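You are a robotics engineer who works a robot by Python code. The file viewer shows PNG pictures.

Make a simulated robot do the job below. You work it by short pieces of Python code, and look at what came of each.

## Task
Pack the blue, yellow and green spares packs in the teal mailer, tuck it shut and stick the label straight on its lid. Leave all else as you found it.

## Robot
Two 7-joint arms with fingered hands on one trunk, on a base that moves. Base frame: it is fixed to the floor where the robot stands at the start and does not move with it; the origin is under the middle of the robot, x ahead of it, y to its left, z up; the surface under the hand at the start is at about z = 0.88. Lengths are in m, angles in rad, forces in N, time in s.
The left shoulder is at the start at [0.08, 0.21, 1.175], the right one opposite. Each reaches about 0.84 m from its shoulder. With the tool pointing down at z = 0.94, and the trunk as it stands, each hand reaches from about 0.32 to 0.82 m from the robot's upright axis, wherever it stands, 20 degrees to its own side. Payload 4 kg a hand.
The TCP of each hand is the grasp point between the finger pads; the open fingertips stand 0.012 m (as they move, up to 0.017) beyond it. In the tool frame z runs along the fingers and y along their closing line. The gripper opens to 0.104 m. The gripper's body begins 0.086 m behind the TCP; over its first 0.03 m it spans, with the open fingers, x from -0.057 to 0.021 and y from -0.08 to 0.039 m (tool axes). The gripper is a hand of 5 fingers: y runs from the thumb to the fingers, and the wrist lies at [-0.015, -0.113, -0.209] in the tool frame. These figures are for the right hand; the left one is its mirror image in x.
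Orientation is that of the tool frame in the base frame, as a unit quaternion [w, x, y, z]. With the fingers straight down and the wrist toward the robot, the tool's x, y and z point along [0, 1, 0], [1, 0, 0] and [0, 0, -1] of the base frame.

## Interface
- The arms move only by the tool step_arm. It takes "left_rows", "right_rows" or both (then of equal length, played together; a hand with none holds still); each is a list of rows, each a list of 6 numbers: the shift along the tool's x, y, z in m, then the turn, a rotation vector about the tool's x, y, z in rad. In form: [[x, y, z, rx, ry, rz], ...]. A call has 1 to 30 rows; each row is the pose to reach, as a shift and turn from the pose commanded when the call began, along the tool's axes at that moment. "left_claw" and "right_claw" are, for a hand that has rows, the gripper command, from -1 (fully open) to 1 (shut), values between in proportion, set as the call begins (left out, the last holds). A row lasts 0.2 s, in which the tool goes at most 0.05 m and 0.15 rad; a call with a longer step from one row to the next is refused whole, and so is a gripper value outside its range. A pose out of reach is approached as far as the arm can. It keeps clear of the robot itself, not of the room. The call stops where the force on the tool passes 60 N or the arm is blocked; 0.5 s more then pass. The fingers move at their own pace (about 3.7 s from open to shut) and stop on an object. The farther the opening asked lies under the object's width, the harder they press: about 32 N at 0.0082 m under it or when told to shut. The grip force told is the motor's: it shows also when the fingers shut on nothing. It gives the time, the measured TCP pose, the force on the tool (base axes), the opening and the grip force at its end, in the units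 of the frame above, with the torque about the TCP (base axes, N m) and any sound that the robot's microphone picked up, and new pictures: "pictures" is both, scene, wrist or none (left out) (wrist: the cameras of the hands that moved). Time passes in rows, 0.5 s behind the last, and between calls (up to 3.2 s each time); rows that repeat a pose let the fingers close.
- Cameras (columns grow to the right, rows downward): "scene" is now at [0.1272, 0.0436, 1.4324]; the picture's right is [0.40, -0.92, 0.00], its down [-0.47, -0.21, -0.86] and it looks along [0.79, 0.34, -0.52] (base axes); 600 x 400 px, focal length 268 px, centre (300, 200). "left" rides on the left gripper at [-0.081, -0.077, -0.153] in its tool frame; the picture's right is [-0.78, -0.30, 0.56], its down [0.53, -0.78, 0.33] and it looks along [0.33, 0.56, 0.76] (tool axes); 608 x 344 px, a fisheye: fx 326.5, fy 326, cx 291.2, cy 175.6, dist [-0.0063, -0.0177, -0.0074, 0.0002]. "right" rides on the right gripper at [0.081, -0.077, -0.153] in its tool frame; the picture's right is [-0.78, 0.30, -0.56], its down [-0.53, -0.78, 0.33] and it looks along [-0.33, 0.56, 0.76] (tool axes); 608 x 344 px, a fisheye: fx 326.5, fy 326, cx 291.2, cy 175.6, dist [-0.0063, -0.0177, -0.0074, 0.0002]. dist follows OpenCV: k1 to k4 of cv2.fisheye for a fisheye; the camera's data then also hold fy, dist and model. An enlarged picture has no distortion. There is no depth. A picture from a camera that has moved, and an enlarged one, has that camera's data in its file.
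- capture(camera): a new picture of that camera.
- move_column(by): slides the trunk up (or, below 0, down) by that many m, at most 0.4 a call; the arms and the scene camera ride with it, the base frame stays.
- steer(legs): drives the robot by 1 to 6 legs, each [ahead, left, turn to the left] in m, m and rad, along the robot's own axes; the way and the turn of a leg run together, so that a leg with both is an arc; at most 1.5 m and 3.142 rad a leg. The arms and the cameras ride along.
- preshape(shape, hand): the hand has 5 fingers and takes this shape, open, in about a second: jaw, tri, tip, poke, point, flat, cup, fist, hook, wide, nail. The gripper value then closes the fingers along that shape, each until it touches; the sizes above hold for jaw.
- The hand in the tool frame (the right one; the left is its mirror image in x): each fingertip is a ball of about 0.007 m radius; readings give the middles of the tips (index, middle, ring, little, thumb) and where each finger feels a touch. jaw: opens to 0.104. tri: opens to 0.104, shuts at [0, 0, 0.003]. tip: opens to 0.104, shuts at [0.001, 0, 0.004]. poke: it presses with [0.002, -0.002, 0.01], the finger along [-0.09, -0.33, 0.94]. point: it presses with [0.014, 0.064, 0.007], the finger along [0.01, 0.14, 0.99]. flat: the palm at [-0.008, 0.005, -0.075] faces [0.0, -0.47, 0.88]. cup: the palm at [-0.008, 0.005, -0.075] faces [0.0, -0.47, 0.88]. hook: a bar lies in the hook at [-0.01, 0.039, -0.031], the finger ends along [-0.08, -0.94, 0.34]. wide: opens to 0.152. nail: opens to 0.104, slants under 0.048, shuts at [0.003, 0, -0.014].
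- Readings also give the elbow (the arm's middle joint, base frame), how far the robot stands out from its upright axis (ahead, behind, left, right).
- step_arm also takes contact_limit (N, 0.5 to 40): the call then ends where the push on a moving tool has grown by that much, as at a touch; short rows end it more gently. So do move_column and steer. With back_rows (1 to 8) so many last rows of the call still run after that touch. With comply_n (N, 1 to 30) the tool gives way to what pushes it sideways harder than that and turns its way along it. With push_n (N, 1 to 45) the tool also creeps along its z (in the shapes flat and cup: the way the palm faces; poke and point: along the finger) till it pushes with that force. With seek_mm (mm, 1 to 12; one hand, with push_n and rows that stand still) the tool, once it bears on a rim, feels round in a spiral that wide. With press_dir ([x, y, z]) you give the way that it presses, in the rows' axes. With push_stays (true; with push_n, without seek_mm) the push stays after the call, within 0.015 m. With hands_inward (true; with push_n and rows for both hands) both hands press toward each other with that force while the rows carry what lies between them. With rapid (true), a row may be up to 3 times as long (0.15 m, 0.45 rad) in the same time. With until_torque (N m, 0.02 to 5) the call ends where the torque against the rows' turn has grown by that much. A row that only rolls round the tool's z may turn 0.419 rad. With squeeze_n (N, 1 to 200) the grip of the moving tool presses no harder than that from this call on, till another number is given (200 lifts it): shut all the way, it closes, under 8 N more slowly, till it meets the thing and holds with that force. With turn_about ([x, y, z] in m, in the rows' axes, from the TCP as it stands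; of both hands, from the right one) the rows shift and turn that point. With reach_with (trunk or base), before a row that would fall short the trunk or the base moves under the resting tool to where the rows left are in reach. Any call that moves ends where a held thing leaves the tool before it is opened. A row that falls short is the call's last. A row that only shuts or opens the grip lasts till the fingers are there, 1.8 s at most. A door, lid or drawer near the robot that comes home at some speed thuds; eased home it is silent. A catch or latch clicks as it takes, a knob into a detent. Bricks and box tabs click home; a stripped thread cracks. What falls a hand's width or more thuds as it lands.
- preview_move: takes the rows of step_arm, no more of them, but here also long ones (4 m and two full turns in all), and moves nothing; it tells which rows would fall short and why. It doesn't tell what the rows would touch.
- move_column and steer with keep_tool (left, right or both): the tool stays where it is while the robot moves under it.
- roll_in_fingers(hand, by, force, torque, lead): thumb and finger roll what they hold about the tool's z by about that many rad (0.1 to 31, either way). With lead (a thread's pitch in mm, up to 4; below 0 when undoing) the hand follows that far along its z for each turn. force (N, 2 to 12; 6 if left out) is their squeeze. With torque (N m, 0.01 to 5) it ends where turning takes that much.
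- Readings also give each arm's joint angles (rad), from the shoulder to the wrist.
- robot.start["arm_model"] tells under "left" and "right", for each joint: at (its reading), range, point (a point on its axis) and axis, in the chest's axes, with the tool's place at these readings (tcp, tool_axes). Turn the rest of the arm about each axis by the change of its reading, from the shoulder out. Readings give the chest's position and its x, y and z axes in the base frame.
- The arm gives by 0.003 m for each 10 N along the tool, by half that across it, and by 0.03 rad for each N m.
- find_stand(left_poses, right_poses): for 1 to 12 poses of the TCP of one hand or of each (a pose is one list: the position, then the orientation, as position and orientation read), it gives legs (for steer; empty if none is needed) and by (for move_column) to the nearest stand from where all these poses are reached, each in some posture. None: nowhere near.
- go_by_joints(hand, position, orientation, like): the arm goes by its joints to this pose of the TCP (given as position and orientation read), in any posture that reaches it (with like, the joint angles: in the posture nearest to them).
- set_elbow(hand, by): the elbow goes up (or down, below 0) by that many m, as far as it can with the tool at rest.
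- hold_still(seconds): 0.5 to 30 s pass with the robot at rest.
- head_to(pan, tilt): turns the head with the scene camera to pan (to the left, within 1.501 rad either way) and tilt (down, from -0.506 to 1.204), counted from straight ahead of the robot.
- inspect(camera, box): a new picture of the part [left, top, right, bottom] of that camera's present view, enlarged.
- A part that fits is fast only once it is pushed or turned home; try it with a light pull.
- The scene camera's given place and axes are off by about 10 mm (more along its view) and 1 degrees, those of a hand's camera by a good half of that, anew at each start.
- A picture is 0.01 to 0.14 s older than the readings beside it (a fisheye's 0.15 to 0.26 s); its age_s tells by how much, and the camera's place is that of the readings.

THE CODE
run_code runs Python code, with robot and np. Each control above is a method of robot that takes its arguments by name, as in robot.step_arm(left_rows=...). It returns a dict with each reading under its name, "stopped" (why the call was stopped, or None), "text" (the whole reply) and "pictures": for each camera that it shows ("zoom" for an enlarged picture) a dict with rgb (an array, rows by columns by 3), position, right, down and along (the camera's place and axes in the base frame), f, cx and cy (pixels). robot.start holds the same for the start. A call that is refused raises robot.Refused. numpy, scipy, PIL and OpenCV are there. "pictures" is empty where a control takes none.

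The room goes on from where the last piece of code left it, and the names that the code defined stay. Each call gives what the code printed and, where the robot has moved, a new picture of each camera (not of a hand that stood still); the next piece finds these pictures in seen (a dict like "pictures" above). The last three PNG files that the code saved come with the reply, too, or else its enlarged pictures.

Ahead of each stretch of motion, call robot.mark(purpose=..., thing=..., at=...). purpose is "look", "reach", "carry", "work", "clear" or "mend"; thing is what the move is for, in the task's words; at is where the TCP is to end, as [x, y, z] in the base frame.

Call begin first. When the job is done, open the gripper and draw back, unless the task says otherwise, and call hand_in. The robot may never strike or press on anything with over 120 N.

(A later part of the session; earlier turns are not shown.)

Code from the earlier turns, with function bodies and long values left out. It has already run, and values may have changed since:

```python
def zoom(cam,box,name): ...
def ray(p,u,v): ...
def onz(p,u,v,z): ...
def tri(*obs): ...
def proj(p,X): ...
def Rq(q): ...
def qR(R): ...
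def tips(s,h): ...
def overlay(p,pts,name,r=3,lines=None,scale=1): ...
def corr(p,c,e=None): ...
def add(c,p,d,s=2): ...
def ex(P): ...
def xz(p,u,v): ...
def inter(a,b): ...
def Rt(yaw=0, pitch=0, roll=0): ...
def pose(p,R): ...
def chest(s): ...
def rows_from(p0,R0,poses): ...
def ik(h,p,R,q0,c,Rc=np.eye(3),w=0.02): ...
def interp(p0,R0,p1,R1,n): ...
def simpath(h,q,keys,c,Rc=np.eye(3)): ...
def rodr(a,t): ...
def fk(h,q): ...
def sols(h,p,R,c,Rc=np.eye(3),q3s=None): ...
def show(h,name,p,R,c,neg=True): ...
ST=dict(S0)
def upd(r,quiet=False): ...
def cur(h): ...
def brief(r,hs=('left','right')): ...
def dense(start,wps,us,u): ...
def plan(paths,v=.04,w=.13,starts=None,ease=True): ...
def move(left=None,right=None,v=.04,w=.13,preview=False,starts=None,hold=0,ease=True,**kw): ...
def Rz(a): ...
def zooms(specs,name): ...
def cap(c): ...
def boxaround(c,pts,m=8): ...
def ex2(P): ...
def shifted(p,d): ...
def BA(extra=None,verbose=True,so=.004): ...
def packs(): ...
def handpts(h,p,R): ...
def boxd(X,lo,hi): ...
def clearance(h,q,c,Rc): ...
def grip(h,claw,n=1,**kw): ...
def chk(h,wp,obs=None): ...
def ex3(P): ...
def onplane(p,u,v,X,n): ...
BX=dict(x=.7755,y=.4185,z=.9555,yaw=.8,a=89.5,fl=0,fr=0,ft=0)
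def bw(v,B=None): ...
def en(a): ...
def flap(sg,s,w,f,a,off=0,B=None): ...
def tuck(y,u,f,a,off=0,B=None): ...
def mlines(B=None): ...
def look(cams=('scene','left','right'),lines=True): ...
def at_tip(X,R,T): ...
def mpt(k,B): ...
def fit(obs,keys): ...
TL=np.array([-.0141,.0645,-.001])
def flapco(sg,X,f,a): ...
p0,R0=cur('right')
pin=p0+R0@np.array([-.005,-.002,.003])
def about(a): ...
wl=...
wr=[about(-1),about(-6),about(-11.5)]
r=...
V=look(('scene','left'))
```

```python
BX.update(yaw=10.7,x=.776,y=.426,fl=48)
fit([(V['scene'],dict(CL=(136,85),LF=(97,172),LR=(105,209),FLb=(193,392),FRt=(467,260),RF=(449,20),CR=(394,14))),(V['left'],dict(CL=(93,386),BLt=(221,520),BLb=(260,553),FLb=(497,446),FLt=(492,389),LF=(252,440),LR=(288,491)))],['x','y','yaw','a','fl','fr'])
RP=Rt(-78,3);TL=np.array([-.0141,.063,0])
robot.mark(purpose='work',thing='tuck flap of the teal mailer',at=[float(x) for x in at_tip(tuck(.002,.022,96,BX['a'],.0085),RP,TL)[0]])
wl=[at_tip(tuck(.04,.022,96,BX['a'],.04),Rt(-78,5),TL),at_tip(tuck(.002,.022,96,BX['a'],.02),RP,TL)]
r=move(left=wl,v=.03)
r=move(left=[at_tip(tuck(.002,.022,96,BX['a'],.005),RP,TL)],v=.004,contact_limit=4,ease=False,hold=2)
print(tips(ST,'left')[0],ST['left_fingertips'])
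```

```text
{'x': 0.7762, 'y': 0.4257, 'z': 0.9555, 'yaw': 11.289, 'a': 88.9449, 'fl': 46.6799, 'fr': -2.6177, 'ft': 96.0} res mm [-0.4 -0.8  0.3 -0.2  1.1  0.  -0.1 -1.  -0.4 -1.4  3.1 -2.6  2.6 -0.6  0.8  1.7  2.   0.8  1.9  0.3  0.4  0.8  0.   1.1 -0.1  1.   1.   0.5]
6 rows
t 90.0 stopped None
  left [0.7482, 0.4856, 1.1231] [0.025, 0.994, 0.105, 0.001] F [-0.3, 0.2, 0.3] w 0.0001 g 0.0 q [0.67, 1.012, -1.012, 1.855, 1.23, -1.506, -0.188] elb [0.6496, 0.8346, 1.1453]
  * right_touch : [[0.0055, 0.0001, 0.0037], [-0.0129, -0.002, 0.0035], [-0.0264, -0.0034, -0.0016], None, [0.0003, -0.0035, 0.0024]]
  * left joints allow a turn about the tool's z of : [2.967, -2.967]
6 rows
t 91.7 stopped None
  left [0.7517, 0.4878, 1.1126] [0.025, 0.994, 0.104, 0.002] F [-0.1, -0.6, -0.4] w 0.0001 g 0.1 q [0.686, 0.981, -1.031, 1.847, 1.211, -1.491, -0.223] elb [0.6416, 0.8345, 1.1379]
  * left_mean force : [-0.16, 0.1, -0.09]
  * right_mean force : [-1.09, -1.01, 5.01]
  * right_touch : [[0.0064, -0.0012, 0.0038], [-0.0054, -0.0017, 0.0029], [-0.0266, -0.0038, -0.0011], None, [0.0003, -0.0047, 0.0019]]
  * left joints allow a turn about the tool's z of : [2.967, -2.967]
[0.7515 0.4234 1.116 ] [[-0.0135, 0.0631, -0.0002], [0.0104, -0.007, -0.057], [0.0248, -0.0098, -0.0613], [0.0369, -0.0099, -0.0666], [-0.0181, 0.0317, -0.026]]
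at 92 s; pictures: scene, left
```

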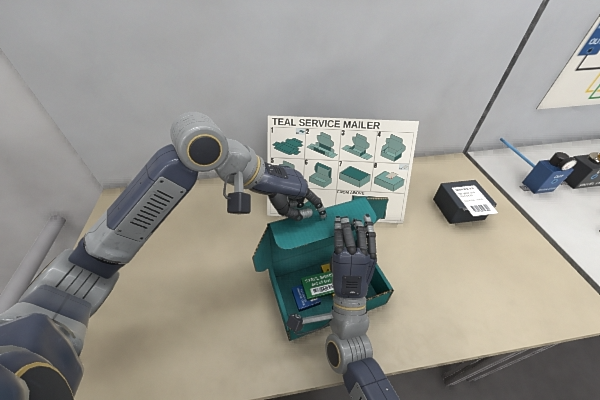

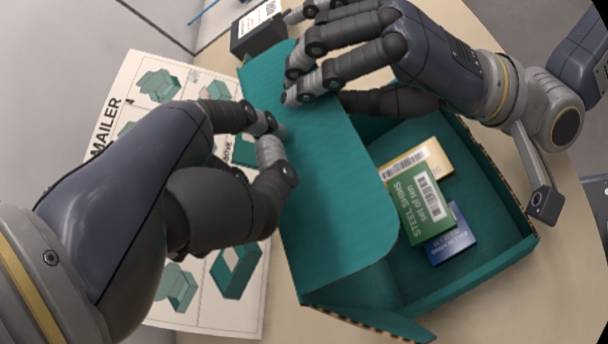

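```python
robot.mark(purpose='clear',thing='tuck flap of the teal mailer',at=[.69,.35,1.105])
r=upd(robot.step_arm(left_rows=[[0,0,.0025,0,0,0]]*2,right_rows=[[0.]*6]*2,right_claw=0.3),True);brief(r)
wr=[([.70,.35,1.105],Rt(-3,90)),([.685,.245,1.09],Rt(20,66)),([.75,.165,1.055],Rt(53,36)),([.808,.16,1.04],Rt(72,20))]
r=move(right=wr,preview=True)
```

```text
t 93.4 stopped None
  left [0.7523, 0.4885, 1.1118] [0.03, 0.994, 0.104, 0.001] F [-0.5, 1.4, 5.2] w 0.0001 g 0.1 q [0.691, 0.972, -1.031, 1.848, 1.211, -1.485, -0.229] elb [0.6395, 0.8331, 1.1386]
  right [0.7335, 0.3916, 1.1083] [0.572, 0.511, 0.429, 0.477] F [-0.2, -0.3, -0.4] w 0.0133 g 0.0 q [0.298, -0.195, -0.78, 1.475, 0.201, 1.059, -0.466] elb [0.2488, 0.3437, 1.0232]
  * left_touch : [[-0.0149, 0.0654, 0.0046], None, None, None, None]
  * left joints allow a turn about the tool's z of : [2.967, -2.967]
  * right joints allow a turn about the tool's z of : [3.491, -2.094]
17 rows: every row is in reach
right fingertips at the last pose, as now bent (base frame): [[0.81, 0.182, 1.036], [0.823, 0.175, 1.036], [0.84, 0.166, 1.038], [0.861, 0.18, 1.06], [0.801, 0.138, 1.021]]
at 94 s; pictures: scene, right
```

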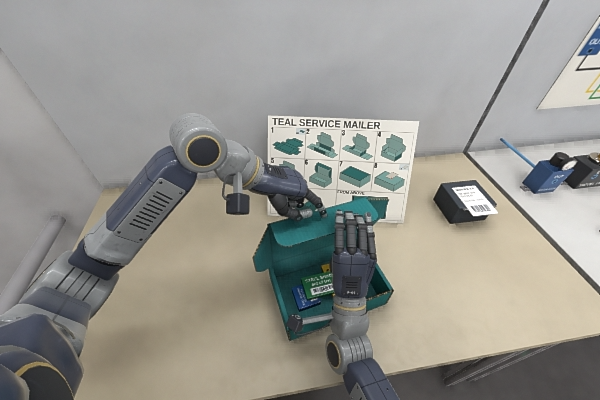

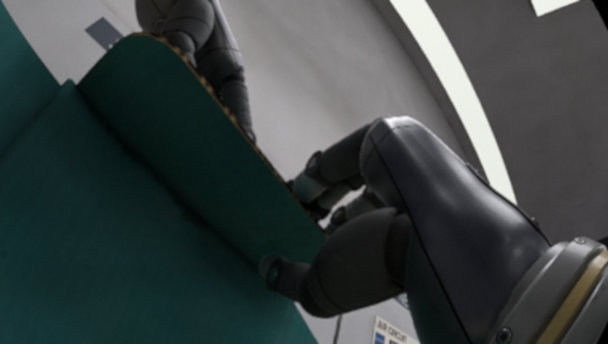

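```python
robot.mark(purpose='reach',thing='right side flap of the teal mailer',at=[.82,.20,1.04])
r=move(right=wr)
r=upd(robot.preshape(shape='point',hand='right'),True);print(r['right_fingertips']);brief(r)
BX.update(ft=85)
V=look(('scene','right'))
```

```text
17 rows
t 98.9 stopped None
  right [0.8069, 0.1576, 1.0324] [0.02, 0.161, 0.971, 0.175] F [0.7, 0.8, 0.1] w 0.0373 g 0.0 q [0.353, 1.1, 0.075, 0.504, -2.229, 1.873, 1.429] elb [0.5275, 0.165, 1.1616]
  * left_touch : [[-0.0164, 0.0654, 0.0053], None, None, None, None]
  * right joints allow a turn about the tool's z of : [1.396, -0.175]
[[0.0138, 0.0645, -0.0008], [-0.0098, -0.0074, -0.0548], [-0.0258, -0.01, -0.0556], [-0.0385, -0.0118, -0.06], [0.0192, 0.0327, -0.0269]]
t 100.5 stopped None
  left [0.7526, 0.4873, 1.1131] [0.032, 0.994, 0.104, 0.001] F [-0.8, 0.1, 5.2] w 0.0959 g 0.0 q [0.695, 0.969, -1.03, 1.854, 1.213, -1.482, -0.232] elb [0.6386, 0.8392, 1.1378]
  right [0.8068, 0.1575, 1.0325] [0.02, 0.161, 0.971, 0.175] F [0.3, -0.1, -0.9] w 0.0 g 0.0 q [0.353, 1.1, 0.075, 0.504, -2.229, 1.871, 1.429] elb [0.5275, 0.165, 1.1616]
  * left_touch : [[-0.0154, 0.0641, 0.005], None, None, None, None]
at 100 s; pictures: scene, right, left, z1.png, z2.png
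```

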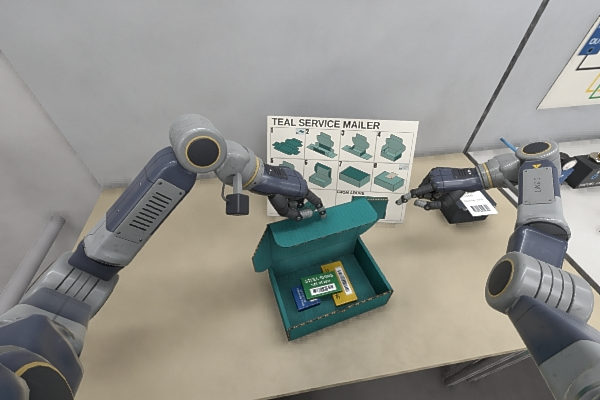

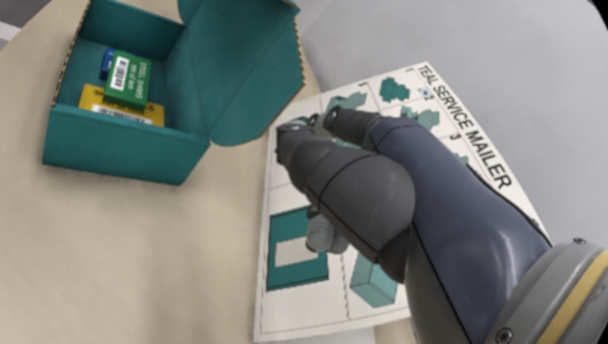

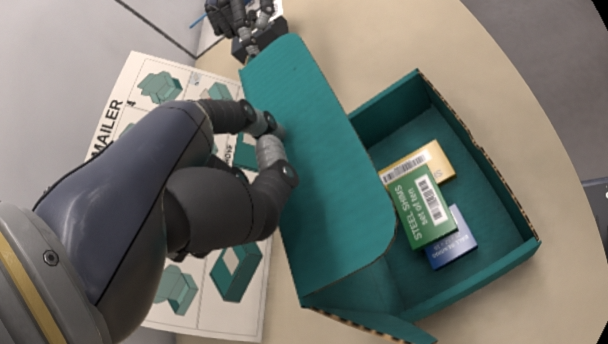

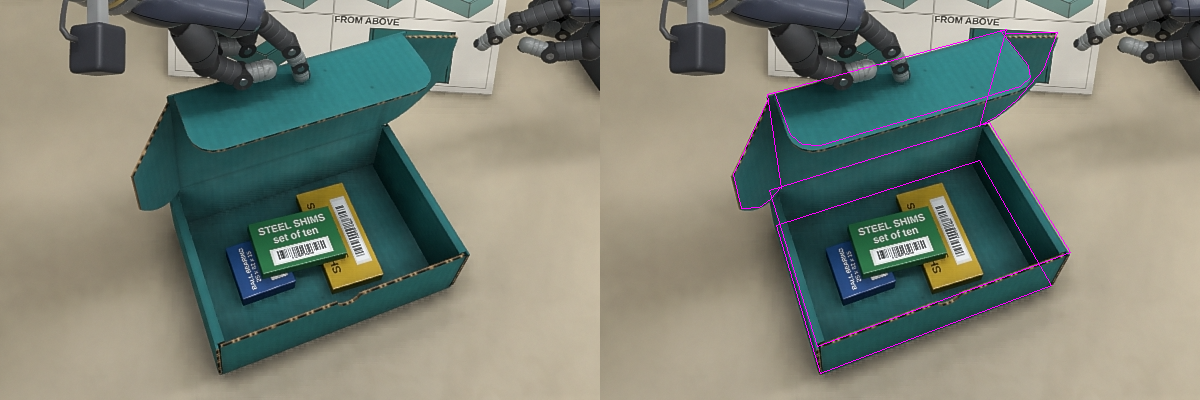

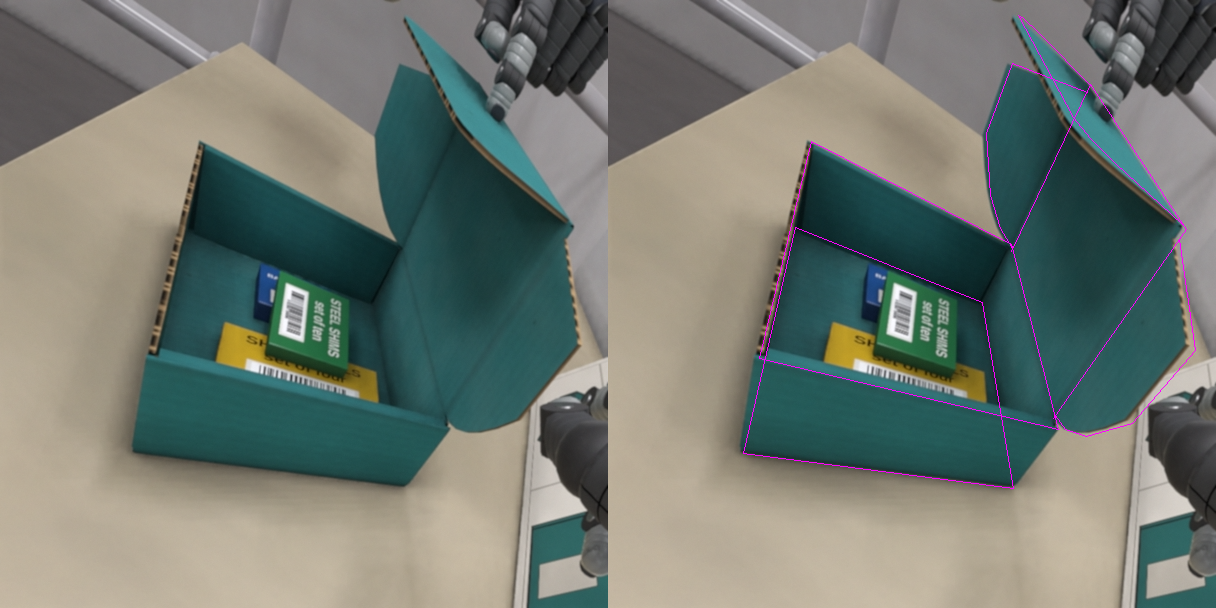

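```python
BX.update(ft=90,fr=0,yaw=11.1,a=88.5)
TR=np.array([.0138,.0638,-.0005])
A=88.5
wr=[at_tip(flap(-1,.103,w,f,A,o),Rt(k,pt),TR) for f,w,k,o,pt in [(0,.072,72,.02,20),(0,.054,74,.018,20),(12,.054,78,.0095,21),(28,.053,84,.009,23),(48,.051,90,.008,25)]]
wr2=[at_tip(flap(-1,.103,w,f,a,.008),Rt(k,25),TR) for f,w,k,a in [(70,.05,92,A),(93,.048,92,A),(93,.048,92,60),(93,.048,92,38)]]
r=move(right=wr+wr2,preview=True,v=.012)
if 'short' not in r['text']:
    robot.mark(purpose='work',thing='right side flap of the teal mailer',at=[float(x) for x in wr2[1][0]])
    r=move(right=wr,v=.012,w=.06,hold=1)
    BX.update(fr=48)
    V=look(('scene','right'))
```

```text
21 rows: every row is in reach
right fingertips at the last pose, as now bent (base frame): [[0.691, 0.289, 0.981], [0.718, 0.202, 1.0], [0.733, 0.199, 0.999], [0.746, 0.197, 1.003], [0.687, 0.249, 0.991]]
12 rows
t 103.4 stopped None
  right [0.7872, 0.2116, 1.0304] [-0.001, 0.001, 0.976, 0.218] F [2.9, -2.3, -0.9] w 0.0962 g 0.0 q [0.283, 1.145, 0.007, 0.358, -2.161, 2.012, 1.229] elb [0.5434, 0.1782, 1.1715]
  * left_touch : [[-0.015, 0.0629, 0.0049], None, None, None, None]
  * right_touch : [[0.0198, 0.0659, 0.0061], None, None, None, None]
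  * right joints allow a turn about the tool's z of : [1.745, -0.175]
at 103 s; pictures: scene, right, left, z1.png, z2.png
```

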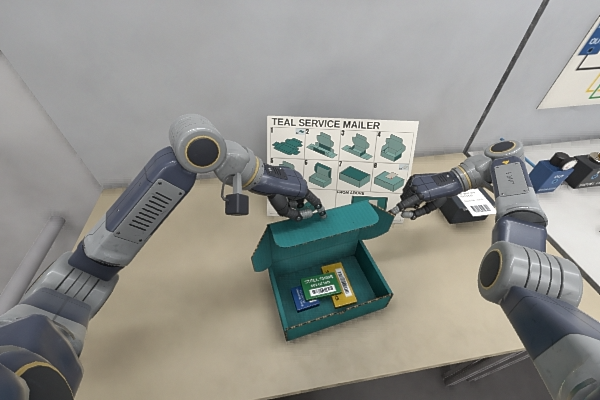

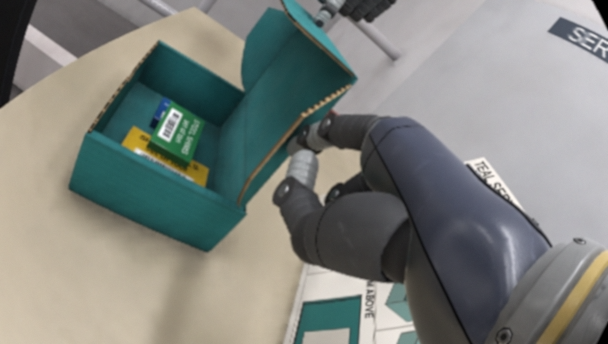

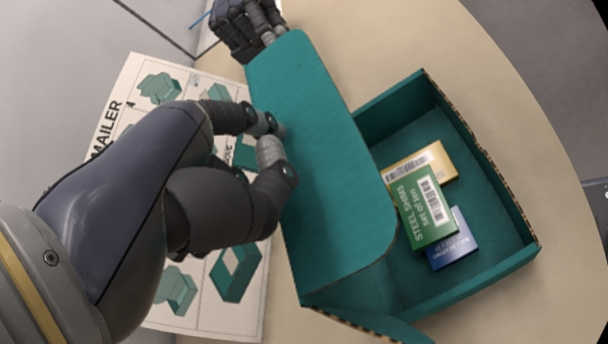

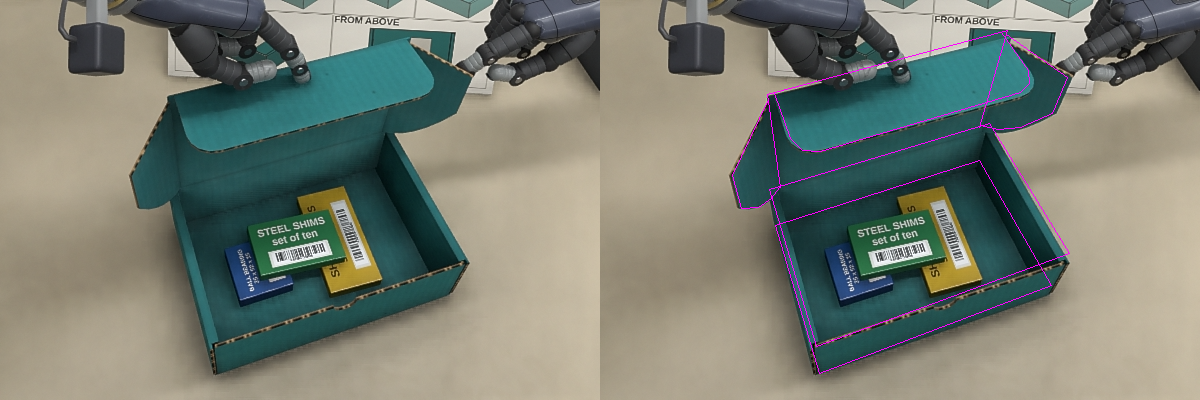

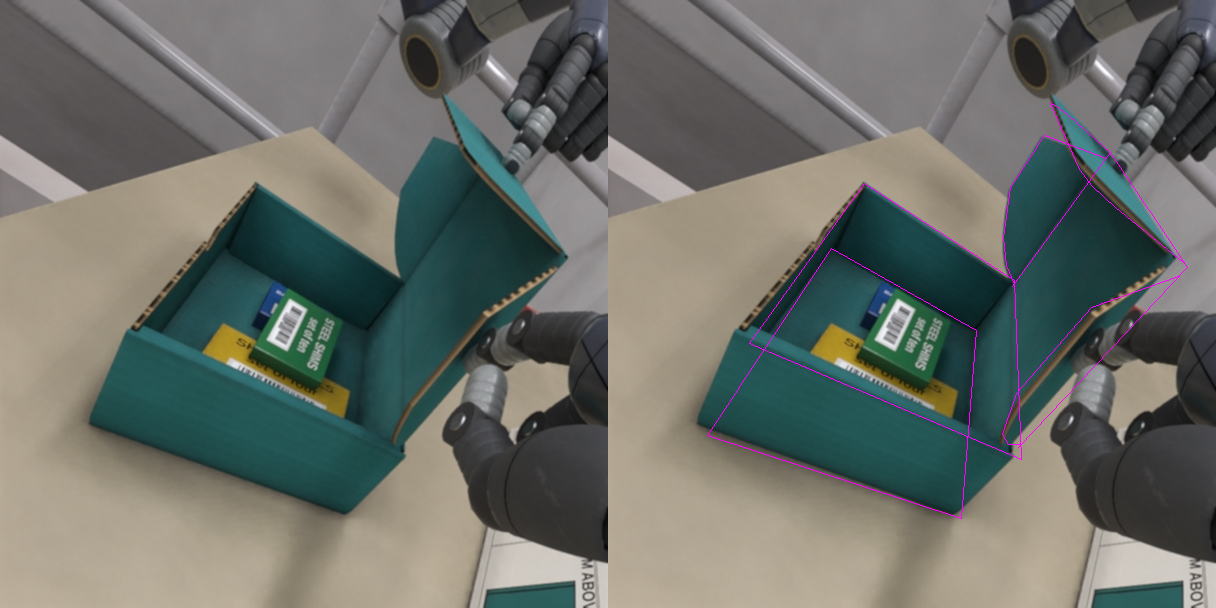

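```python
fit([(V['scene'],dict(CL=(167,97),LF=(130,175),LR=(136,208),FLb=(215,375),FRt=(469,262),RF=(471,79),RR=(457,113),CR=(411,38))),(V['right'],dict(CR=(568,257),BRt=(405,457),BRb=(346,514),FRb=(89,422),FRt=(128,330),FLt=(256,182),RF=(484,315)))],['x','y','yaw','a','fl','fr'])
print(flapco(-1,tips(ST,'right')[0],BX['fr'],BX['a']),ST['right_fingertips'][0])
A=BX['a'];TR=np.array(ST['right_fingertips'][0])
wr=[at_tip(flap(-1,.103,w,f,A,.008),Rt(k,25),TR) for f,w,k in [(45,.05,90),(60,.05,91),(76,.049,92),(92,.048,92)]]
r=move(right=wr,v=.012,w=.06)
BX.update(fr=92)
V=look(('scene','right'))
```

```text
{'x': 0.7726, 'y': 0.4259, 'z': 0.9555, 'yaw': 9.5366, 'a': 87.9763, 'fl': 45.045, 'fr': 38.5211, 'ft': 90.0} res mm [ 0.2 -0.  -1.3  0.6  0.8  0.5 -0.5  0.6  0.  -0.1  2.1 -1.6  0.5  0.1 -0.3 -1.1  0.1  0.5 -0.5 -1.2 -0.6  0.2  0.5  1.   0.9  0.5  1.2 -0.7 -0.8 -1.2]
[0.1004 0.048  0.0096] [0.0144, 0.0608, 0.0014]
6 rows
t 105.1 stopped None
  right [0.7561, 0.2445, 1.0317] [-0.004, -0.019, 0.977, 0.212] F [0.6, -2.0, -0.1] w 0.0962 g 0.1 q [0.4, 0.972, -0.415, 0.738, -1.733, 1.99, 1.44] elb [0.4985, 0.1627, 1.1287]
  * left_touch : [[-0.016, 0.0649, 0.0053], None, None, None, None]
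  * right_touch : [[0.0101, 0.0705, 0.0052], None, None, None, None]
  * right joints allow a turn about the tool's z of : [1.571, -0.349]
at 105 s; pictures: scene, right, left, z1.png, z2.png
```

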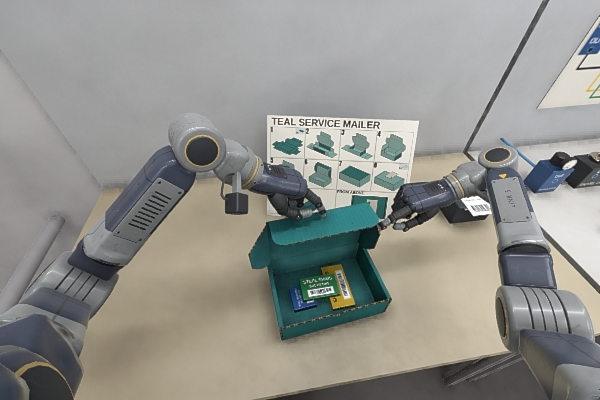

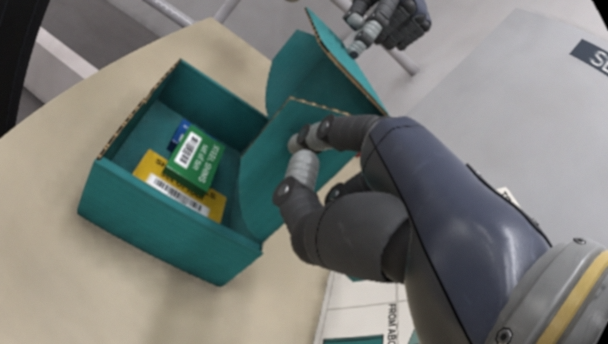

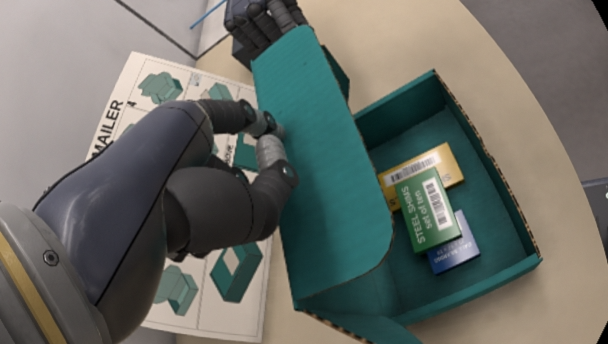

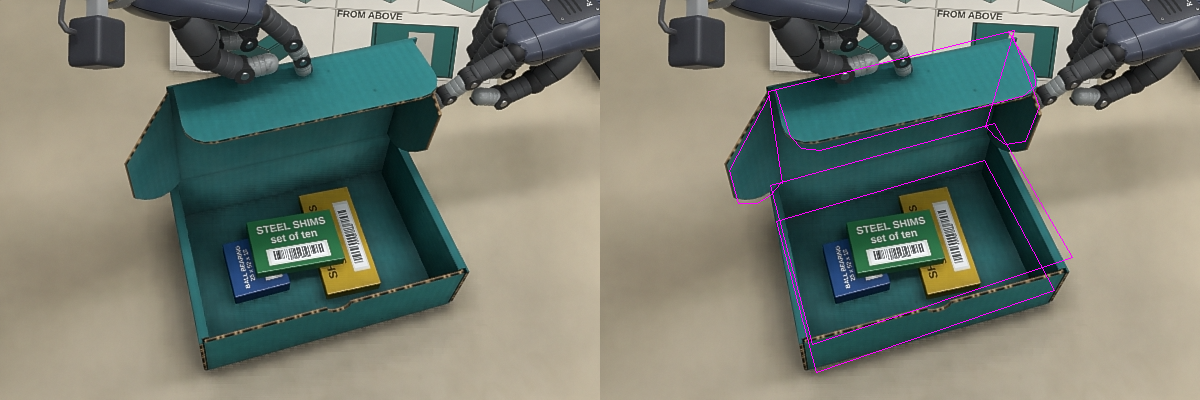

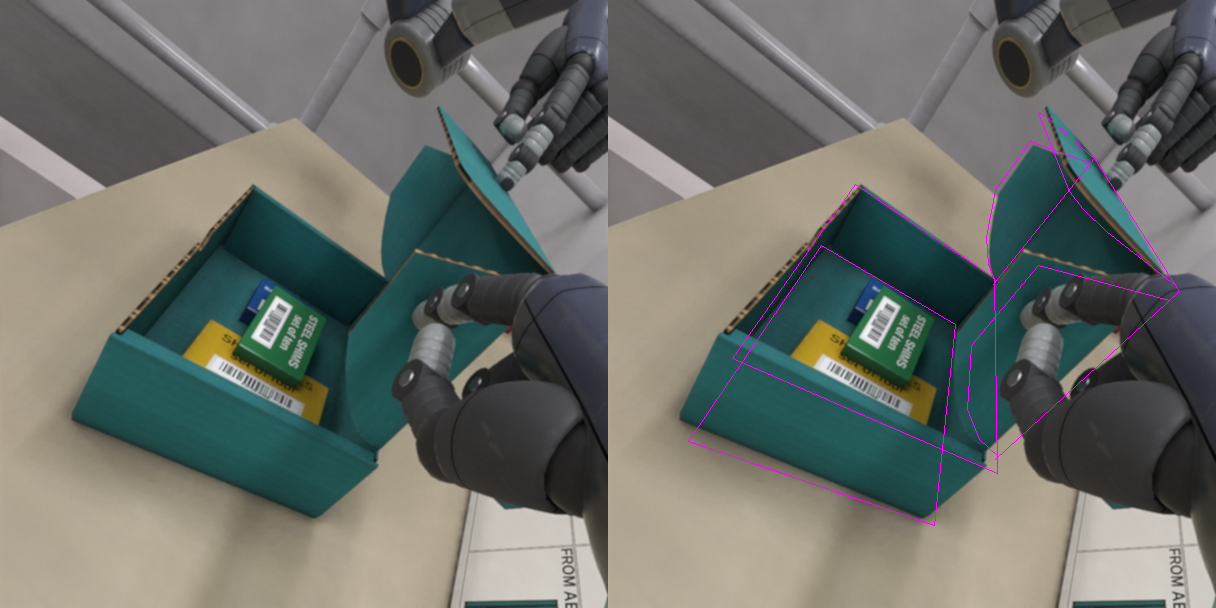

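```python
fit([(V['scene'],dict(CL=(167,87),LF=(125,165),LR=(133,198),FLb=(203,371),FRt=(469,270),RF=(441,114),RR=(429,148),CR=(415,38))),(V['right'],dict(BRt=(378,465),BRb=(315,519),FRb=(72,417),FRt=(115,335),FLt=(254,185),RF=(416,249)))],['x','y','yaw','a','fl','fr'])
print(flapco(-1,tips(ST,'right')[0],BX['fr'],BX['a']),ST['right_fingertips'][0])
A=BX['a'];TR=np.array([.0138,.063,0]);Y=BX['yaw']
RL=Rt(-80+Y,25);RR=Rt(80+Y,25)
wr=[at_tip(flap(-1,.103,w,f,A,.008),Rt(k,25),TR) for f,w,k in [(60,.044,90),(50,.048,88),(46,.05,80+Y)]]
wl=[at_tip(tuck(.012,.016,90,A,.052),Rt(-78,5),TL),at_tip(tuck(.15,.018,90,A,.035),Rt(-76,17),TL),at_tip(flap(1,.103,.05,45,A,.016),RL,TL)]
r=move(left=wl,right=wr,preview=True)
if 'short' not in r['text']:
    robot.mark(purpose='reach',thing='left side flap of the teal mailer',at=[float(x) for x in wl[-1][0]])
    r=move(left=wl,right=wr,v=.028)
    BX.update(fr=46,ft=50)
    V=look()
```

```text
{'x': 0.7696, 'y': 0.4272, 'z': 0.9555, 'yaw': 6.1935, 'a': 88.5019, 'fl': 46.5111, 'fr': 88.7004, 'ft': 90.0} res mm [-1.4  0.1 -0.6 -0.2  0.4  0.6  0.8 -0.3 -1.2  1.   0.7 -0.1 -1.1  1.4  0.9 -0.4 -0.6  0.4 -0.2 -0.1  0.1  1.5 -0.5  0.1  0.8 -0.7  0.7  1.5]
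[0.1033 0.0401 0.0082] [0.0135, 0.0629, 0.0001]
9 rows: every row is in reach
left fingertips at the last pose, as now bent (base frame): [[0.729, 0.585, 1.057], [0.726, 0.675, 1.08], [0.739, 0.684, 1.083], [0.75, 0.689, 1.088], [0.712, 0.622, 1.068]]
right fingertips at the last pose, as now bent (base frame): [[0.753, 0.271, 1.057], [0.771, 0.182, 1.079], [0.786, 0.176, 1.082], [0.798, 0.173, 1.087], [0.746, 0.231, 1.068]]
12 rows
t 108.1 stopped None
  left [0.7261, 0.6429, 1.0314] [0.209, 0.968, 0.136, 0.034] F [-0.1, -0.3, -0.4] w 0.0 g 0.0 q [1.51, 0.229, -0.946, 1.925, 1.3, -1.731, -1.122] elb [0.4302, 0.7808, 1.02]
  right [0.7647, 0.2139, 1.0311] [0.011, 0.032, 0.975, 0.22] F [0.6, -0.5, 0.0] w 0.0962 g 0.1 q [0.471, 1.004, -0.463, 0.674, -1.682, 1.934, 1.426] elb [0.4896, 0.1462, 1.1372]
  * left joints allow a turn about the tool's z of : [2.793, -2.443]
  * right joints allow a turn about the tool's z of : [1.396, -0.349]
at 108 s; pictures: scene, right, left, z1.png, z2.png, z3.png
```

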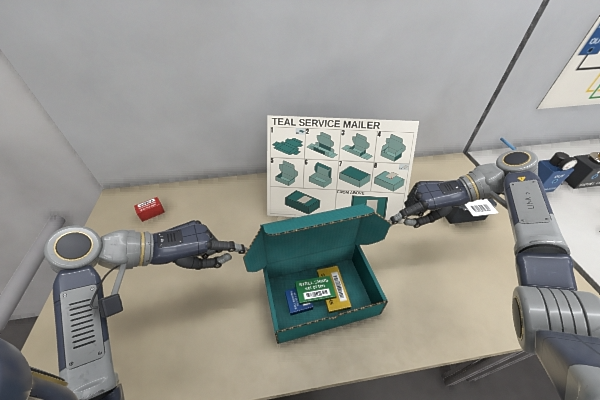

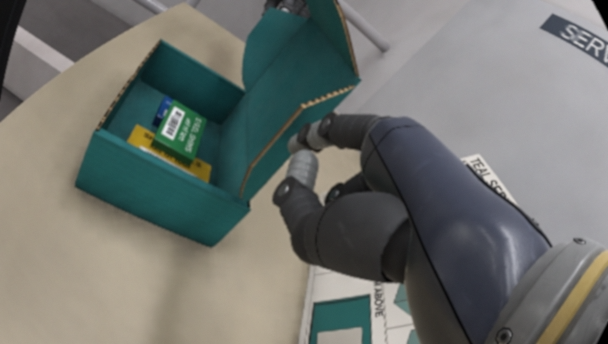

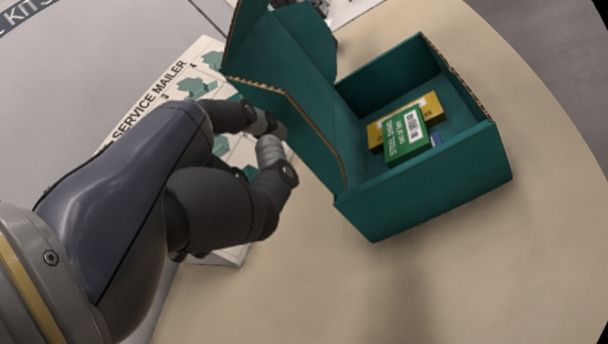

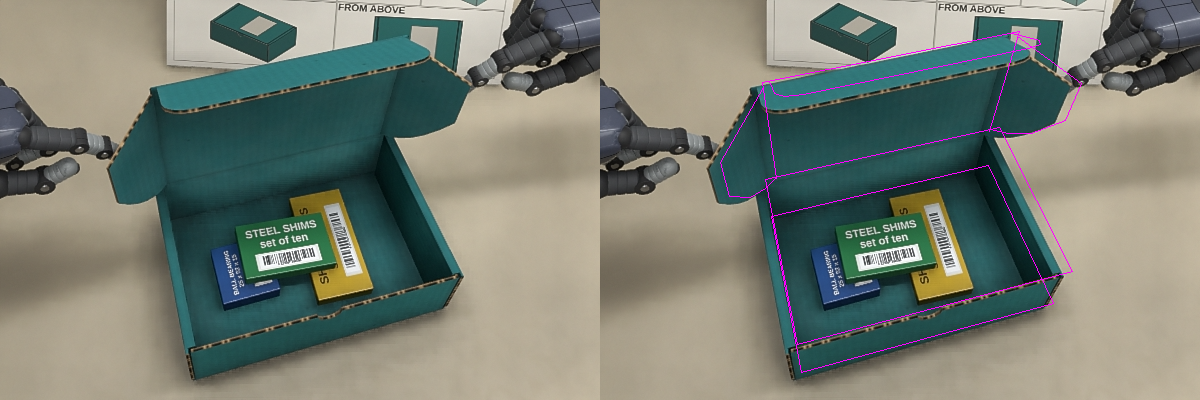

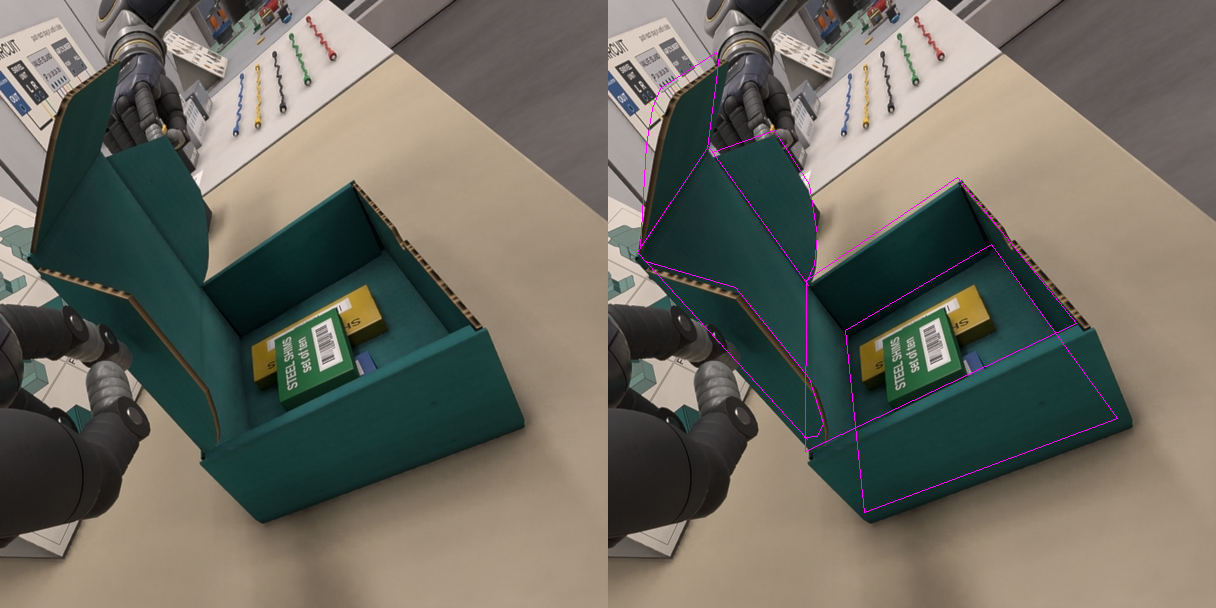

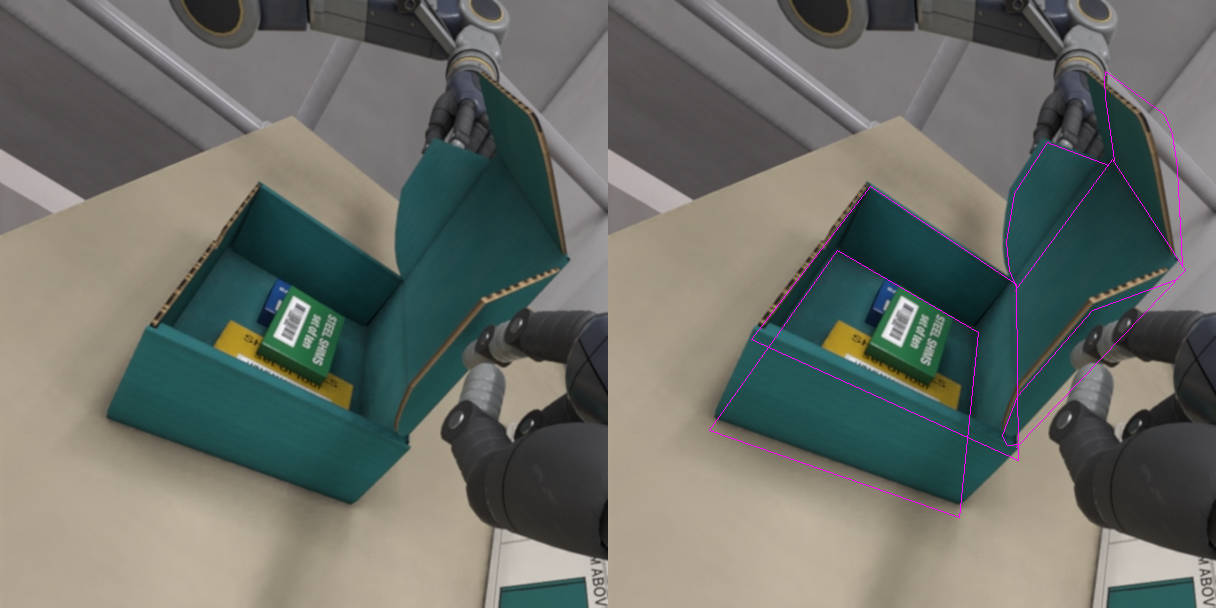

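```python
fit([(V['scene'],dict(CL=(151,87),LF=(108,168),LR=(116,203),FLb=(190,380),FRt=(463,275),RF=(468,88),RR=(455,123),CR=(410,36),TL=(181,112),TR=(417,65))),(V['left'],dict(CL=(29,258),BLt=(200,463),BLb=(261,524),FLb=(525,426),FLt=(485,329),LF=(132,297),FRt=(353,181))),(V['right'],dict(BRt=(410,447),BRb=(352,505),FRb=(107,416),FRt=(147,327),FLt=(260,182),RF=(484,301),CR=(570,259)))],['x','y','yaw','a','fl','fr','ft'])
print(flapco(-1,tips(ST,'right')[0],BX['fr'],BX['a']),flapco(1,tips(ST,'left')[0],BX['fl'],BX['a']),ST['left_fingertips'][0],ST['right_fingertips'][0])
A=BX['a'];Y=BX['yaw'];RL=Rt(-80+Y,25);RR=Rt(80+Y,25)
TL=np.array([-.0138,.063,0]);TR=np.array([.0138,.063,0])
seq=[(.105,.047,50,A),(.107,.044,65,A-1),(.107,.042,81,A-3),(.107,.041,96,A-7),(.107,.041,97,A-14)]
wl=[at_tip(flap(1,s,w,f,a,.008),RL,TL) for s,w,f,a in seq]
wr=[at_tip(flap(-1,s,w,f,a,.008),RR,TR) for s,w,f,a in seq]
robot.mark(purpose='work',thing='side flaps and lid of the teal mailer',at=[float(x) for x in at_tip(flap(1,.107,.041,96,35,.008),RL,TL)[0]])
r=move(left=wl,right=wr,v=.01)
BX.update(fl=97,fr=97,a=A-14)
V=look()
```

```text
{'x': 0.7662, 'y': 0.4385, 'z': 0.9555, 'yaw': 6.6409, 'a': 88.4736, 'fl': 46.4835, 'fr': 45.058, 'ft': 57.2477} res mm [-1.7  1.1 -1.1  0.7  0.8  0.2  1.1 -0.3 -0.9  0.1  2.4 -1.6  0.1  0.1 -2.2 -0.5  6.9 -0.1 -0.3 -1.1 -1.   0.   0.6  0.1  0.7  0.3  0.4  1.6  0.2  1.2 -0.7
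 -0.3  0.9 -1.1 -0.5 -0.3 -0.5 -0.7  0.6  0.4  1.5  0.1  1.8 -0.7 -1.5 -1.1 -0.1  0.3]
[0.1032 0.0572 0.0171] [0.1025 0.0377 0.0137] [-0.0138, 0.0629, -0.0002] [0.0139, 0.0619, -0.0003]
9 rows
t 110.4 stopped None
  left [0.6807, 0.6048, 1.0201] [0.213, 0.966, 0.142, 0.033] F [-0.9, 1.3, 0.1] w 0.0 g 0.1 q [1.489, -0.113, -0.838, 2.086, 1.072, -1.88, -1.236] elb [0.3983, 0.6812, 1.0167]
  right [0.7203, 0.2576, 1.0202] [0.004, 0.03, 0.977, 0.213] F [0.1, -1.6, 1.0] w 0.0 g 0.1 q [0.634, 0.834, -0.709, 1.047, -1.534, 1.848, 1.599] elb [0.4362, 0.1408, 1.103]
  * left_touch : [[-0.0109, 0.0687, 0.0048], None, None, None, None]
  * right_touch : [[0.0091, 0.0704, 0.0053], None, None, None, None]
  * left joints allow a turn about the tool's z of : [3.665, -3.142]
  * right joints allow a turn about the tool's z of : [1.396, -4.712]
at 110 s; pictures: scene, right, left, z1.png, z2.png, z3.png
```

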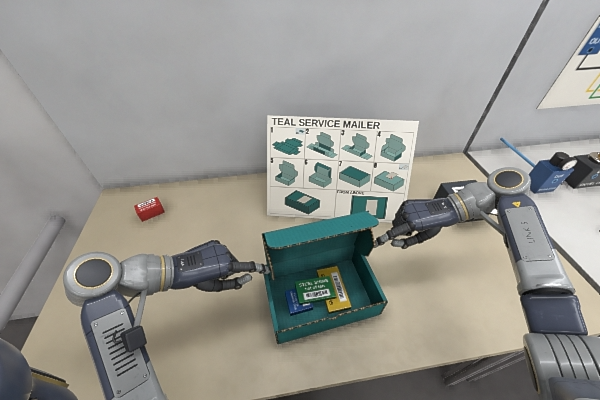

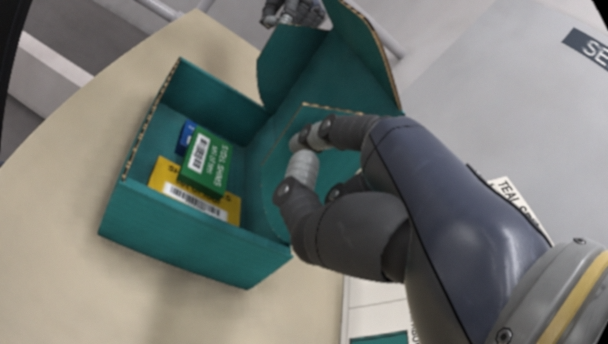

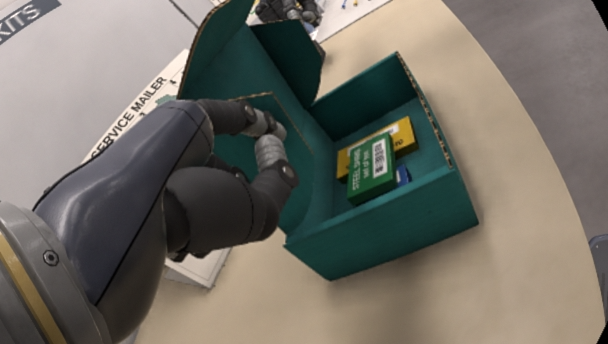

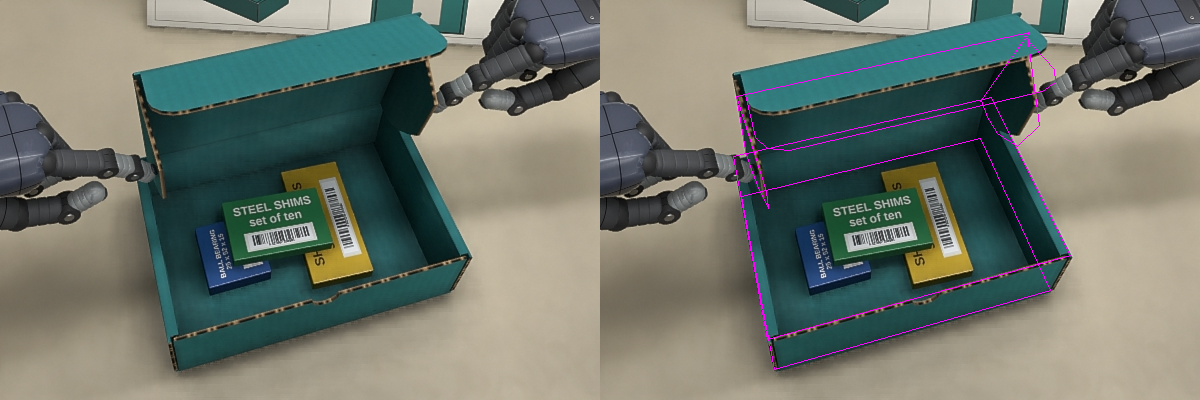

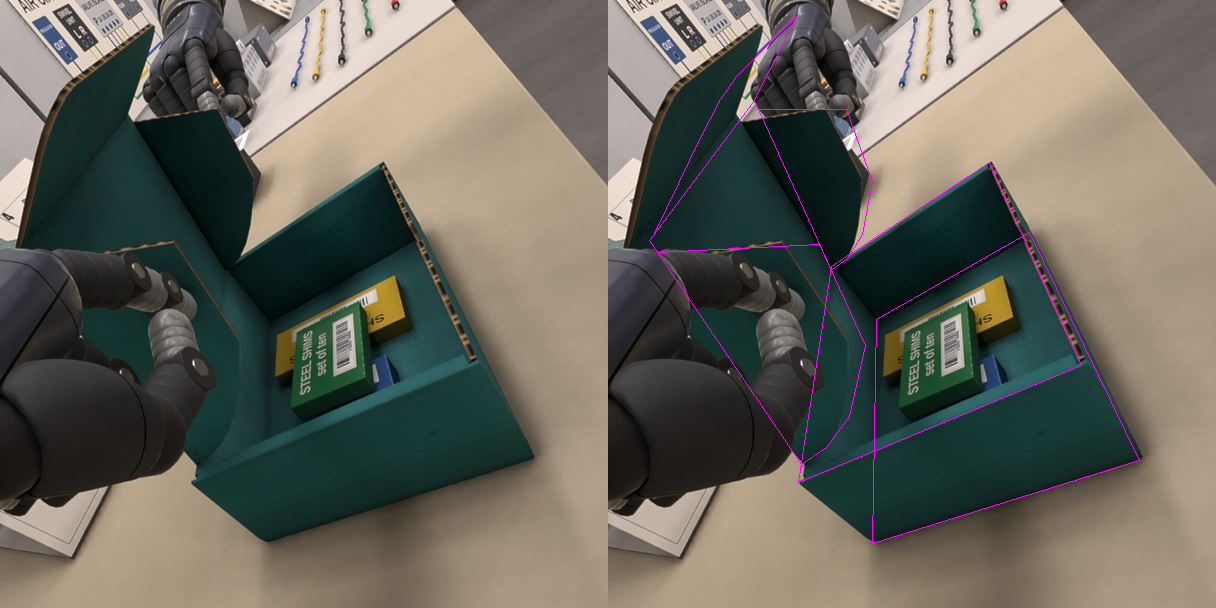

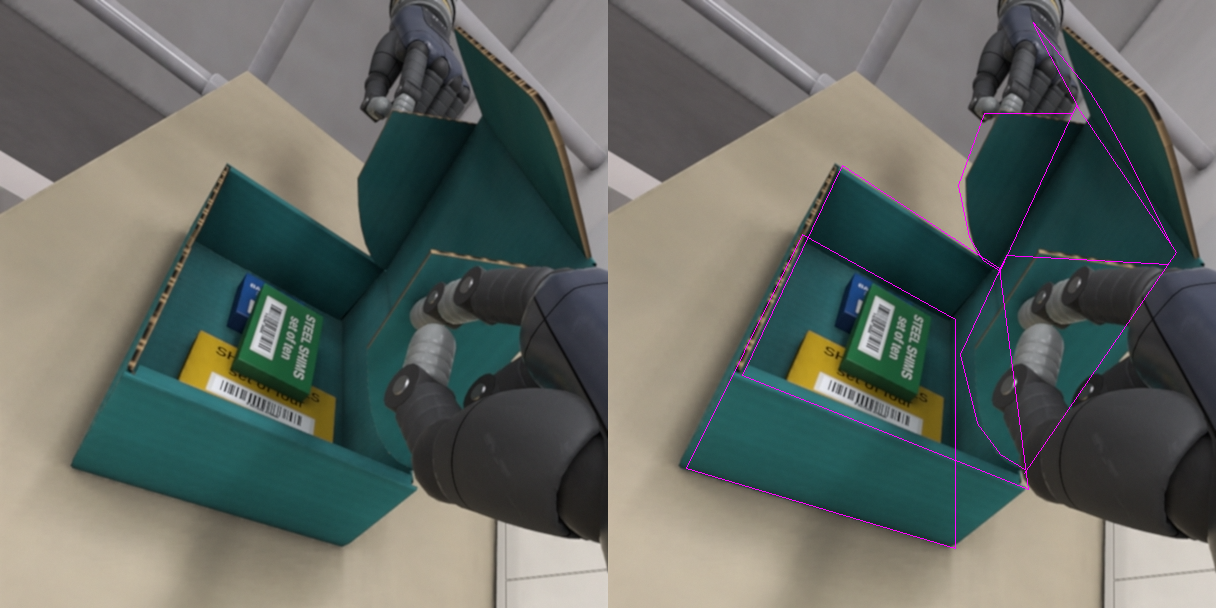

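```python
fit([(V['scene'],dict(CL=(133,73),LF=(158,156),LR=(164,197),FLb=(173,372),FRt=(472,256),RF=(436,99),RR=(419,135),CR=(418,13),TL=(172,114),TR=(429,57))),(V['left'],dict(BLt=(192,482),BLb=(265,543),FLb=(535,458),LF=(174,243),FRt=(382,162),RF=(221,111))),(V['right'],dict(BRt=(417,489),BRb=(344,547),FRb=(71,466),FLt=(228,164),RF=(432,252),LF=(392,113)))],['x','y','yaw','a','fl','fr','ft'])
print(flapco(-1,tips(ST,'right')[0],BX['fr'],BX['a']),flapco(1,tips(ST,'left')[0],BX['fl'],BX['a']),ST['left_fingertips'][0],ST['right_fingertips'][0])
A=BX['a']
seq=[(.112,.047,76,A),(.128,.022,76,A),(.128,.022,92,A)]
wl=[at_tip(flap(1,s,w,f,a,.008),RL,TL) for s,w,f,a in seq]
wr=[at_tip(flap(-1,s,w,f,a,.008),RR,TR) for s,w,f,a in seq]
r=move(left=wl,right=wr,v=.009,hold=2)
BX.update(fl=92,fr=92)
V=look()
```

```text
{'x': 0.7644, 'y': 0.4392, 'z': 0.9555, 'yaw': 6.6453, 'a': 81.9192, 'fl': 96.7842, 'fr': 95.2673, 'ft': 57.4232} res mm [-1.5 -0.   1.8  8.7  0.3 -0.6  0.3  0.  -1.5  1.1  0.2  3.4 -0.5 -0.2  1.2 -0.7  5.  -0.7  1.6 -0.2  0.3  0.7  1.1  0.4  0.4  1.5 -1.5 -0.6  1.5 -0.7 -3.7
 -3.1  0.6 -0.8  0.5 -0.6  2.4 -0.3  3.7 -0.3  2.7  0.4  5.1 -1. ]
[0.1003 0.0535 0.0075] [0.0997 0.0522 0.009 ] [-0.0125, 0.063, -0.0002] [0.0133, 0.0643, -0.0002]
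11 rows
t 112.7 stopped None
  left [0.7067, 0.6136, 1.0528] [0.215, 0.966, 0.142, 0.029] F [-0.9, 1.8, -0.2] w 0.0962 g 0.0 q [1.407, 0.148, -0.873, 2.049, 1.244, -1.756, -1.019] elb [0.4275, 0.7562, 1.0159]
  right [0.7487, 0.2553, 1.0527] [0.007, 0.029, 0.975, 0.219] F [0.9, -2.1, -0.6] w 0.0 g 0.1 q [0.56, 0.944, -0.682, 0.951, -1.484, 1.843, 1.621] elb [0.4678, 0.1328, 1.1266]
  * left_mean force : [-0.03, 1.61, -0.4]
  * left_touch : [[-0.0179, 0.0669, 0.0056], None, None, None, None]
  * right_mean force : [0.31, -1.54, -0.55]
  * right_touch : [[0.0176, 0.0677, 0.0055], None, None, None, None]
  * left joints allow a turn about the tool's z of : [3.142, -2.793]
  * right joints allow a turn about the tool's z of : [1.222, -3.316]
at 113 s; pictures: scene, right, left, z1.png, z2.png, z3.png
```

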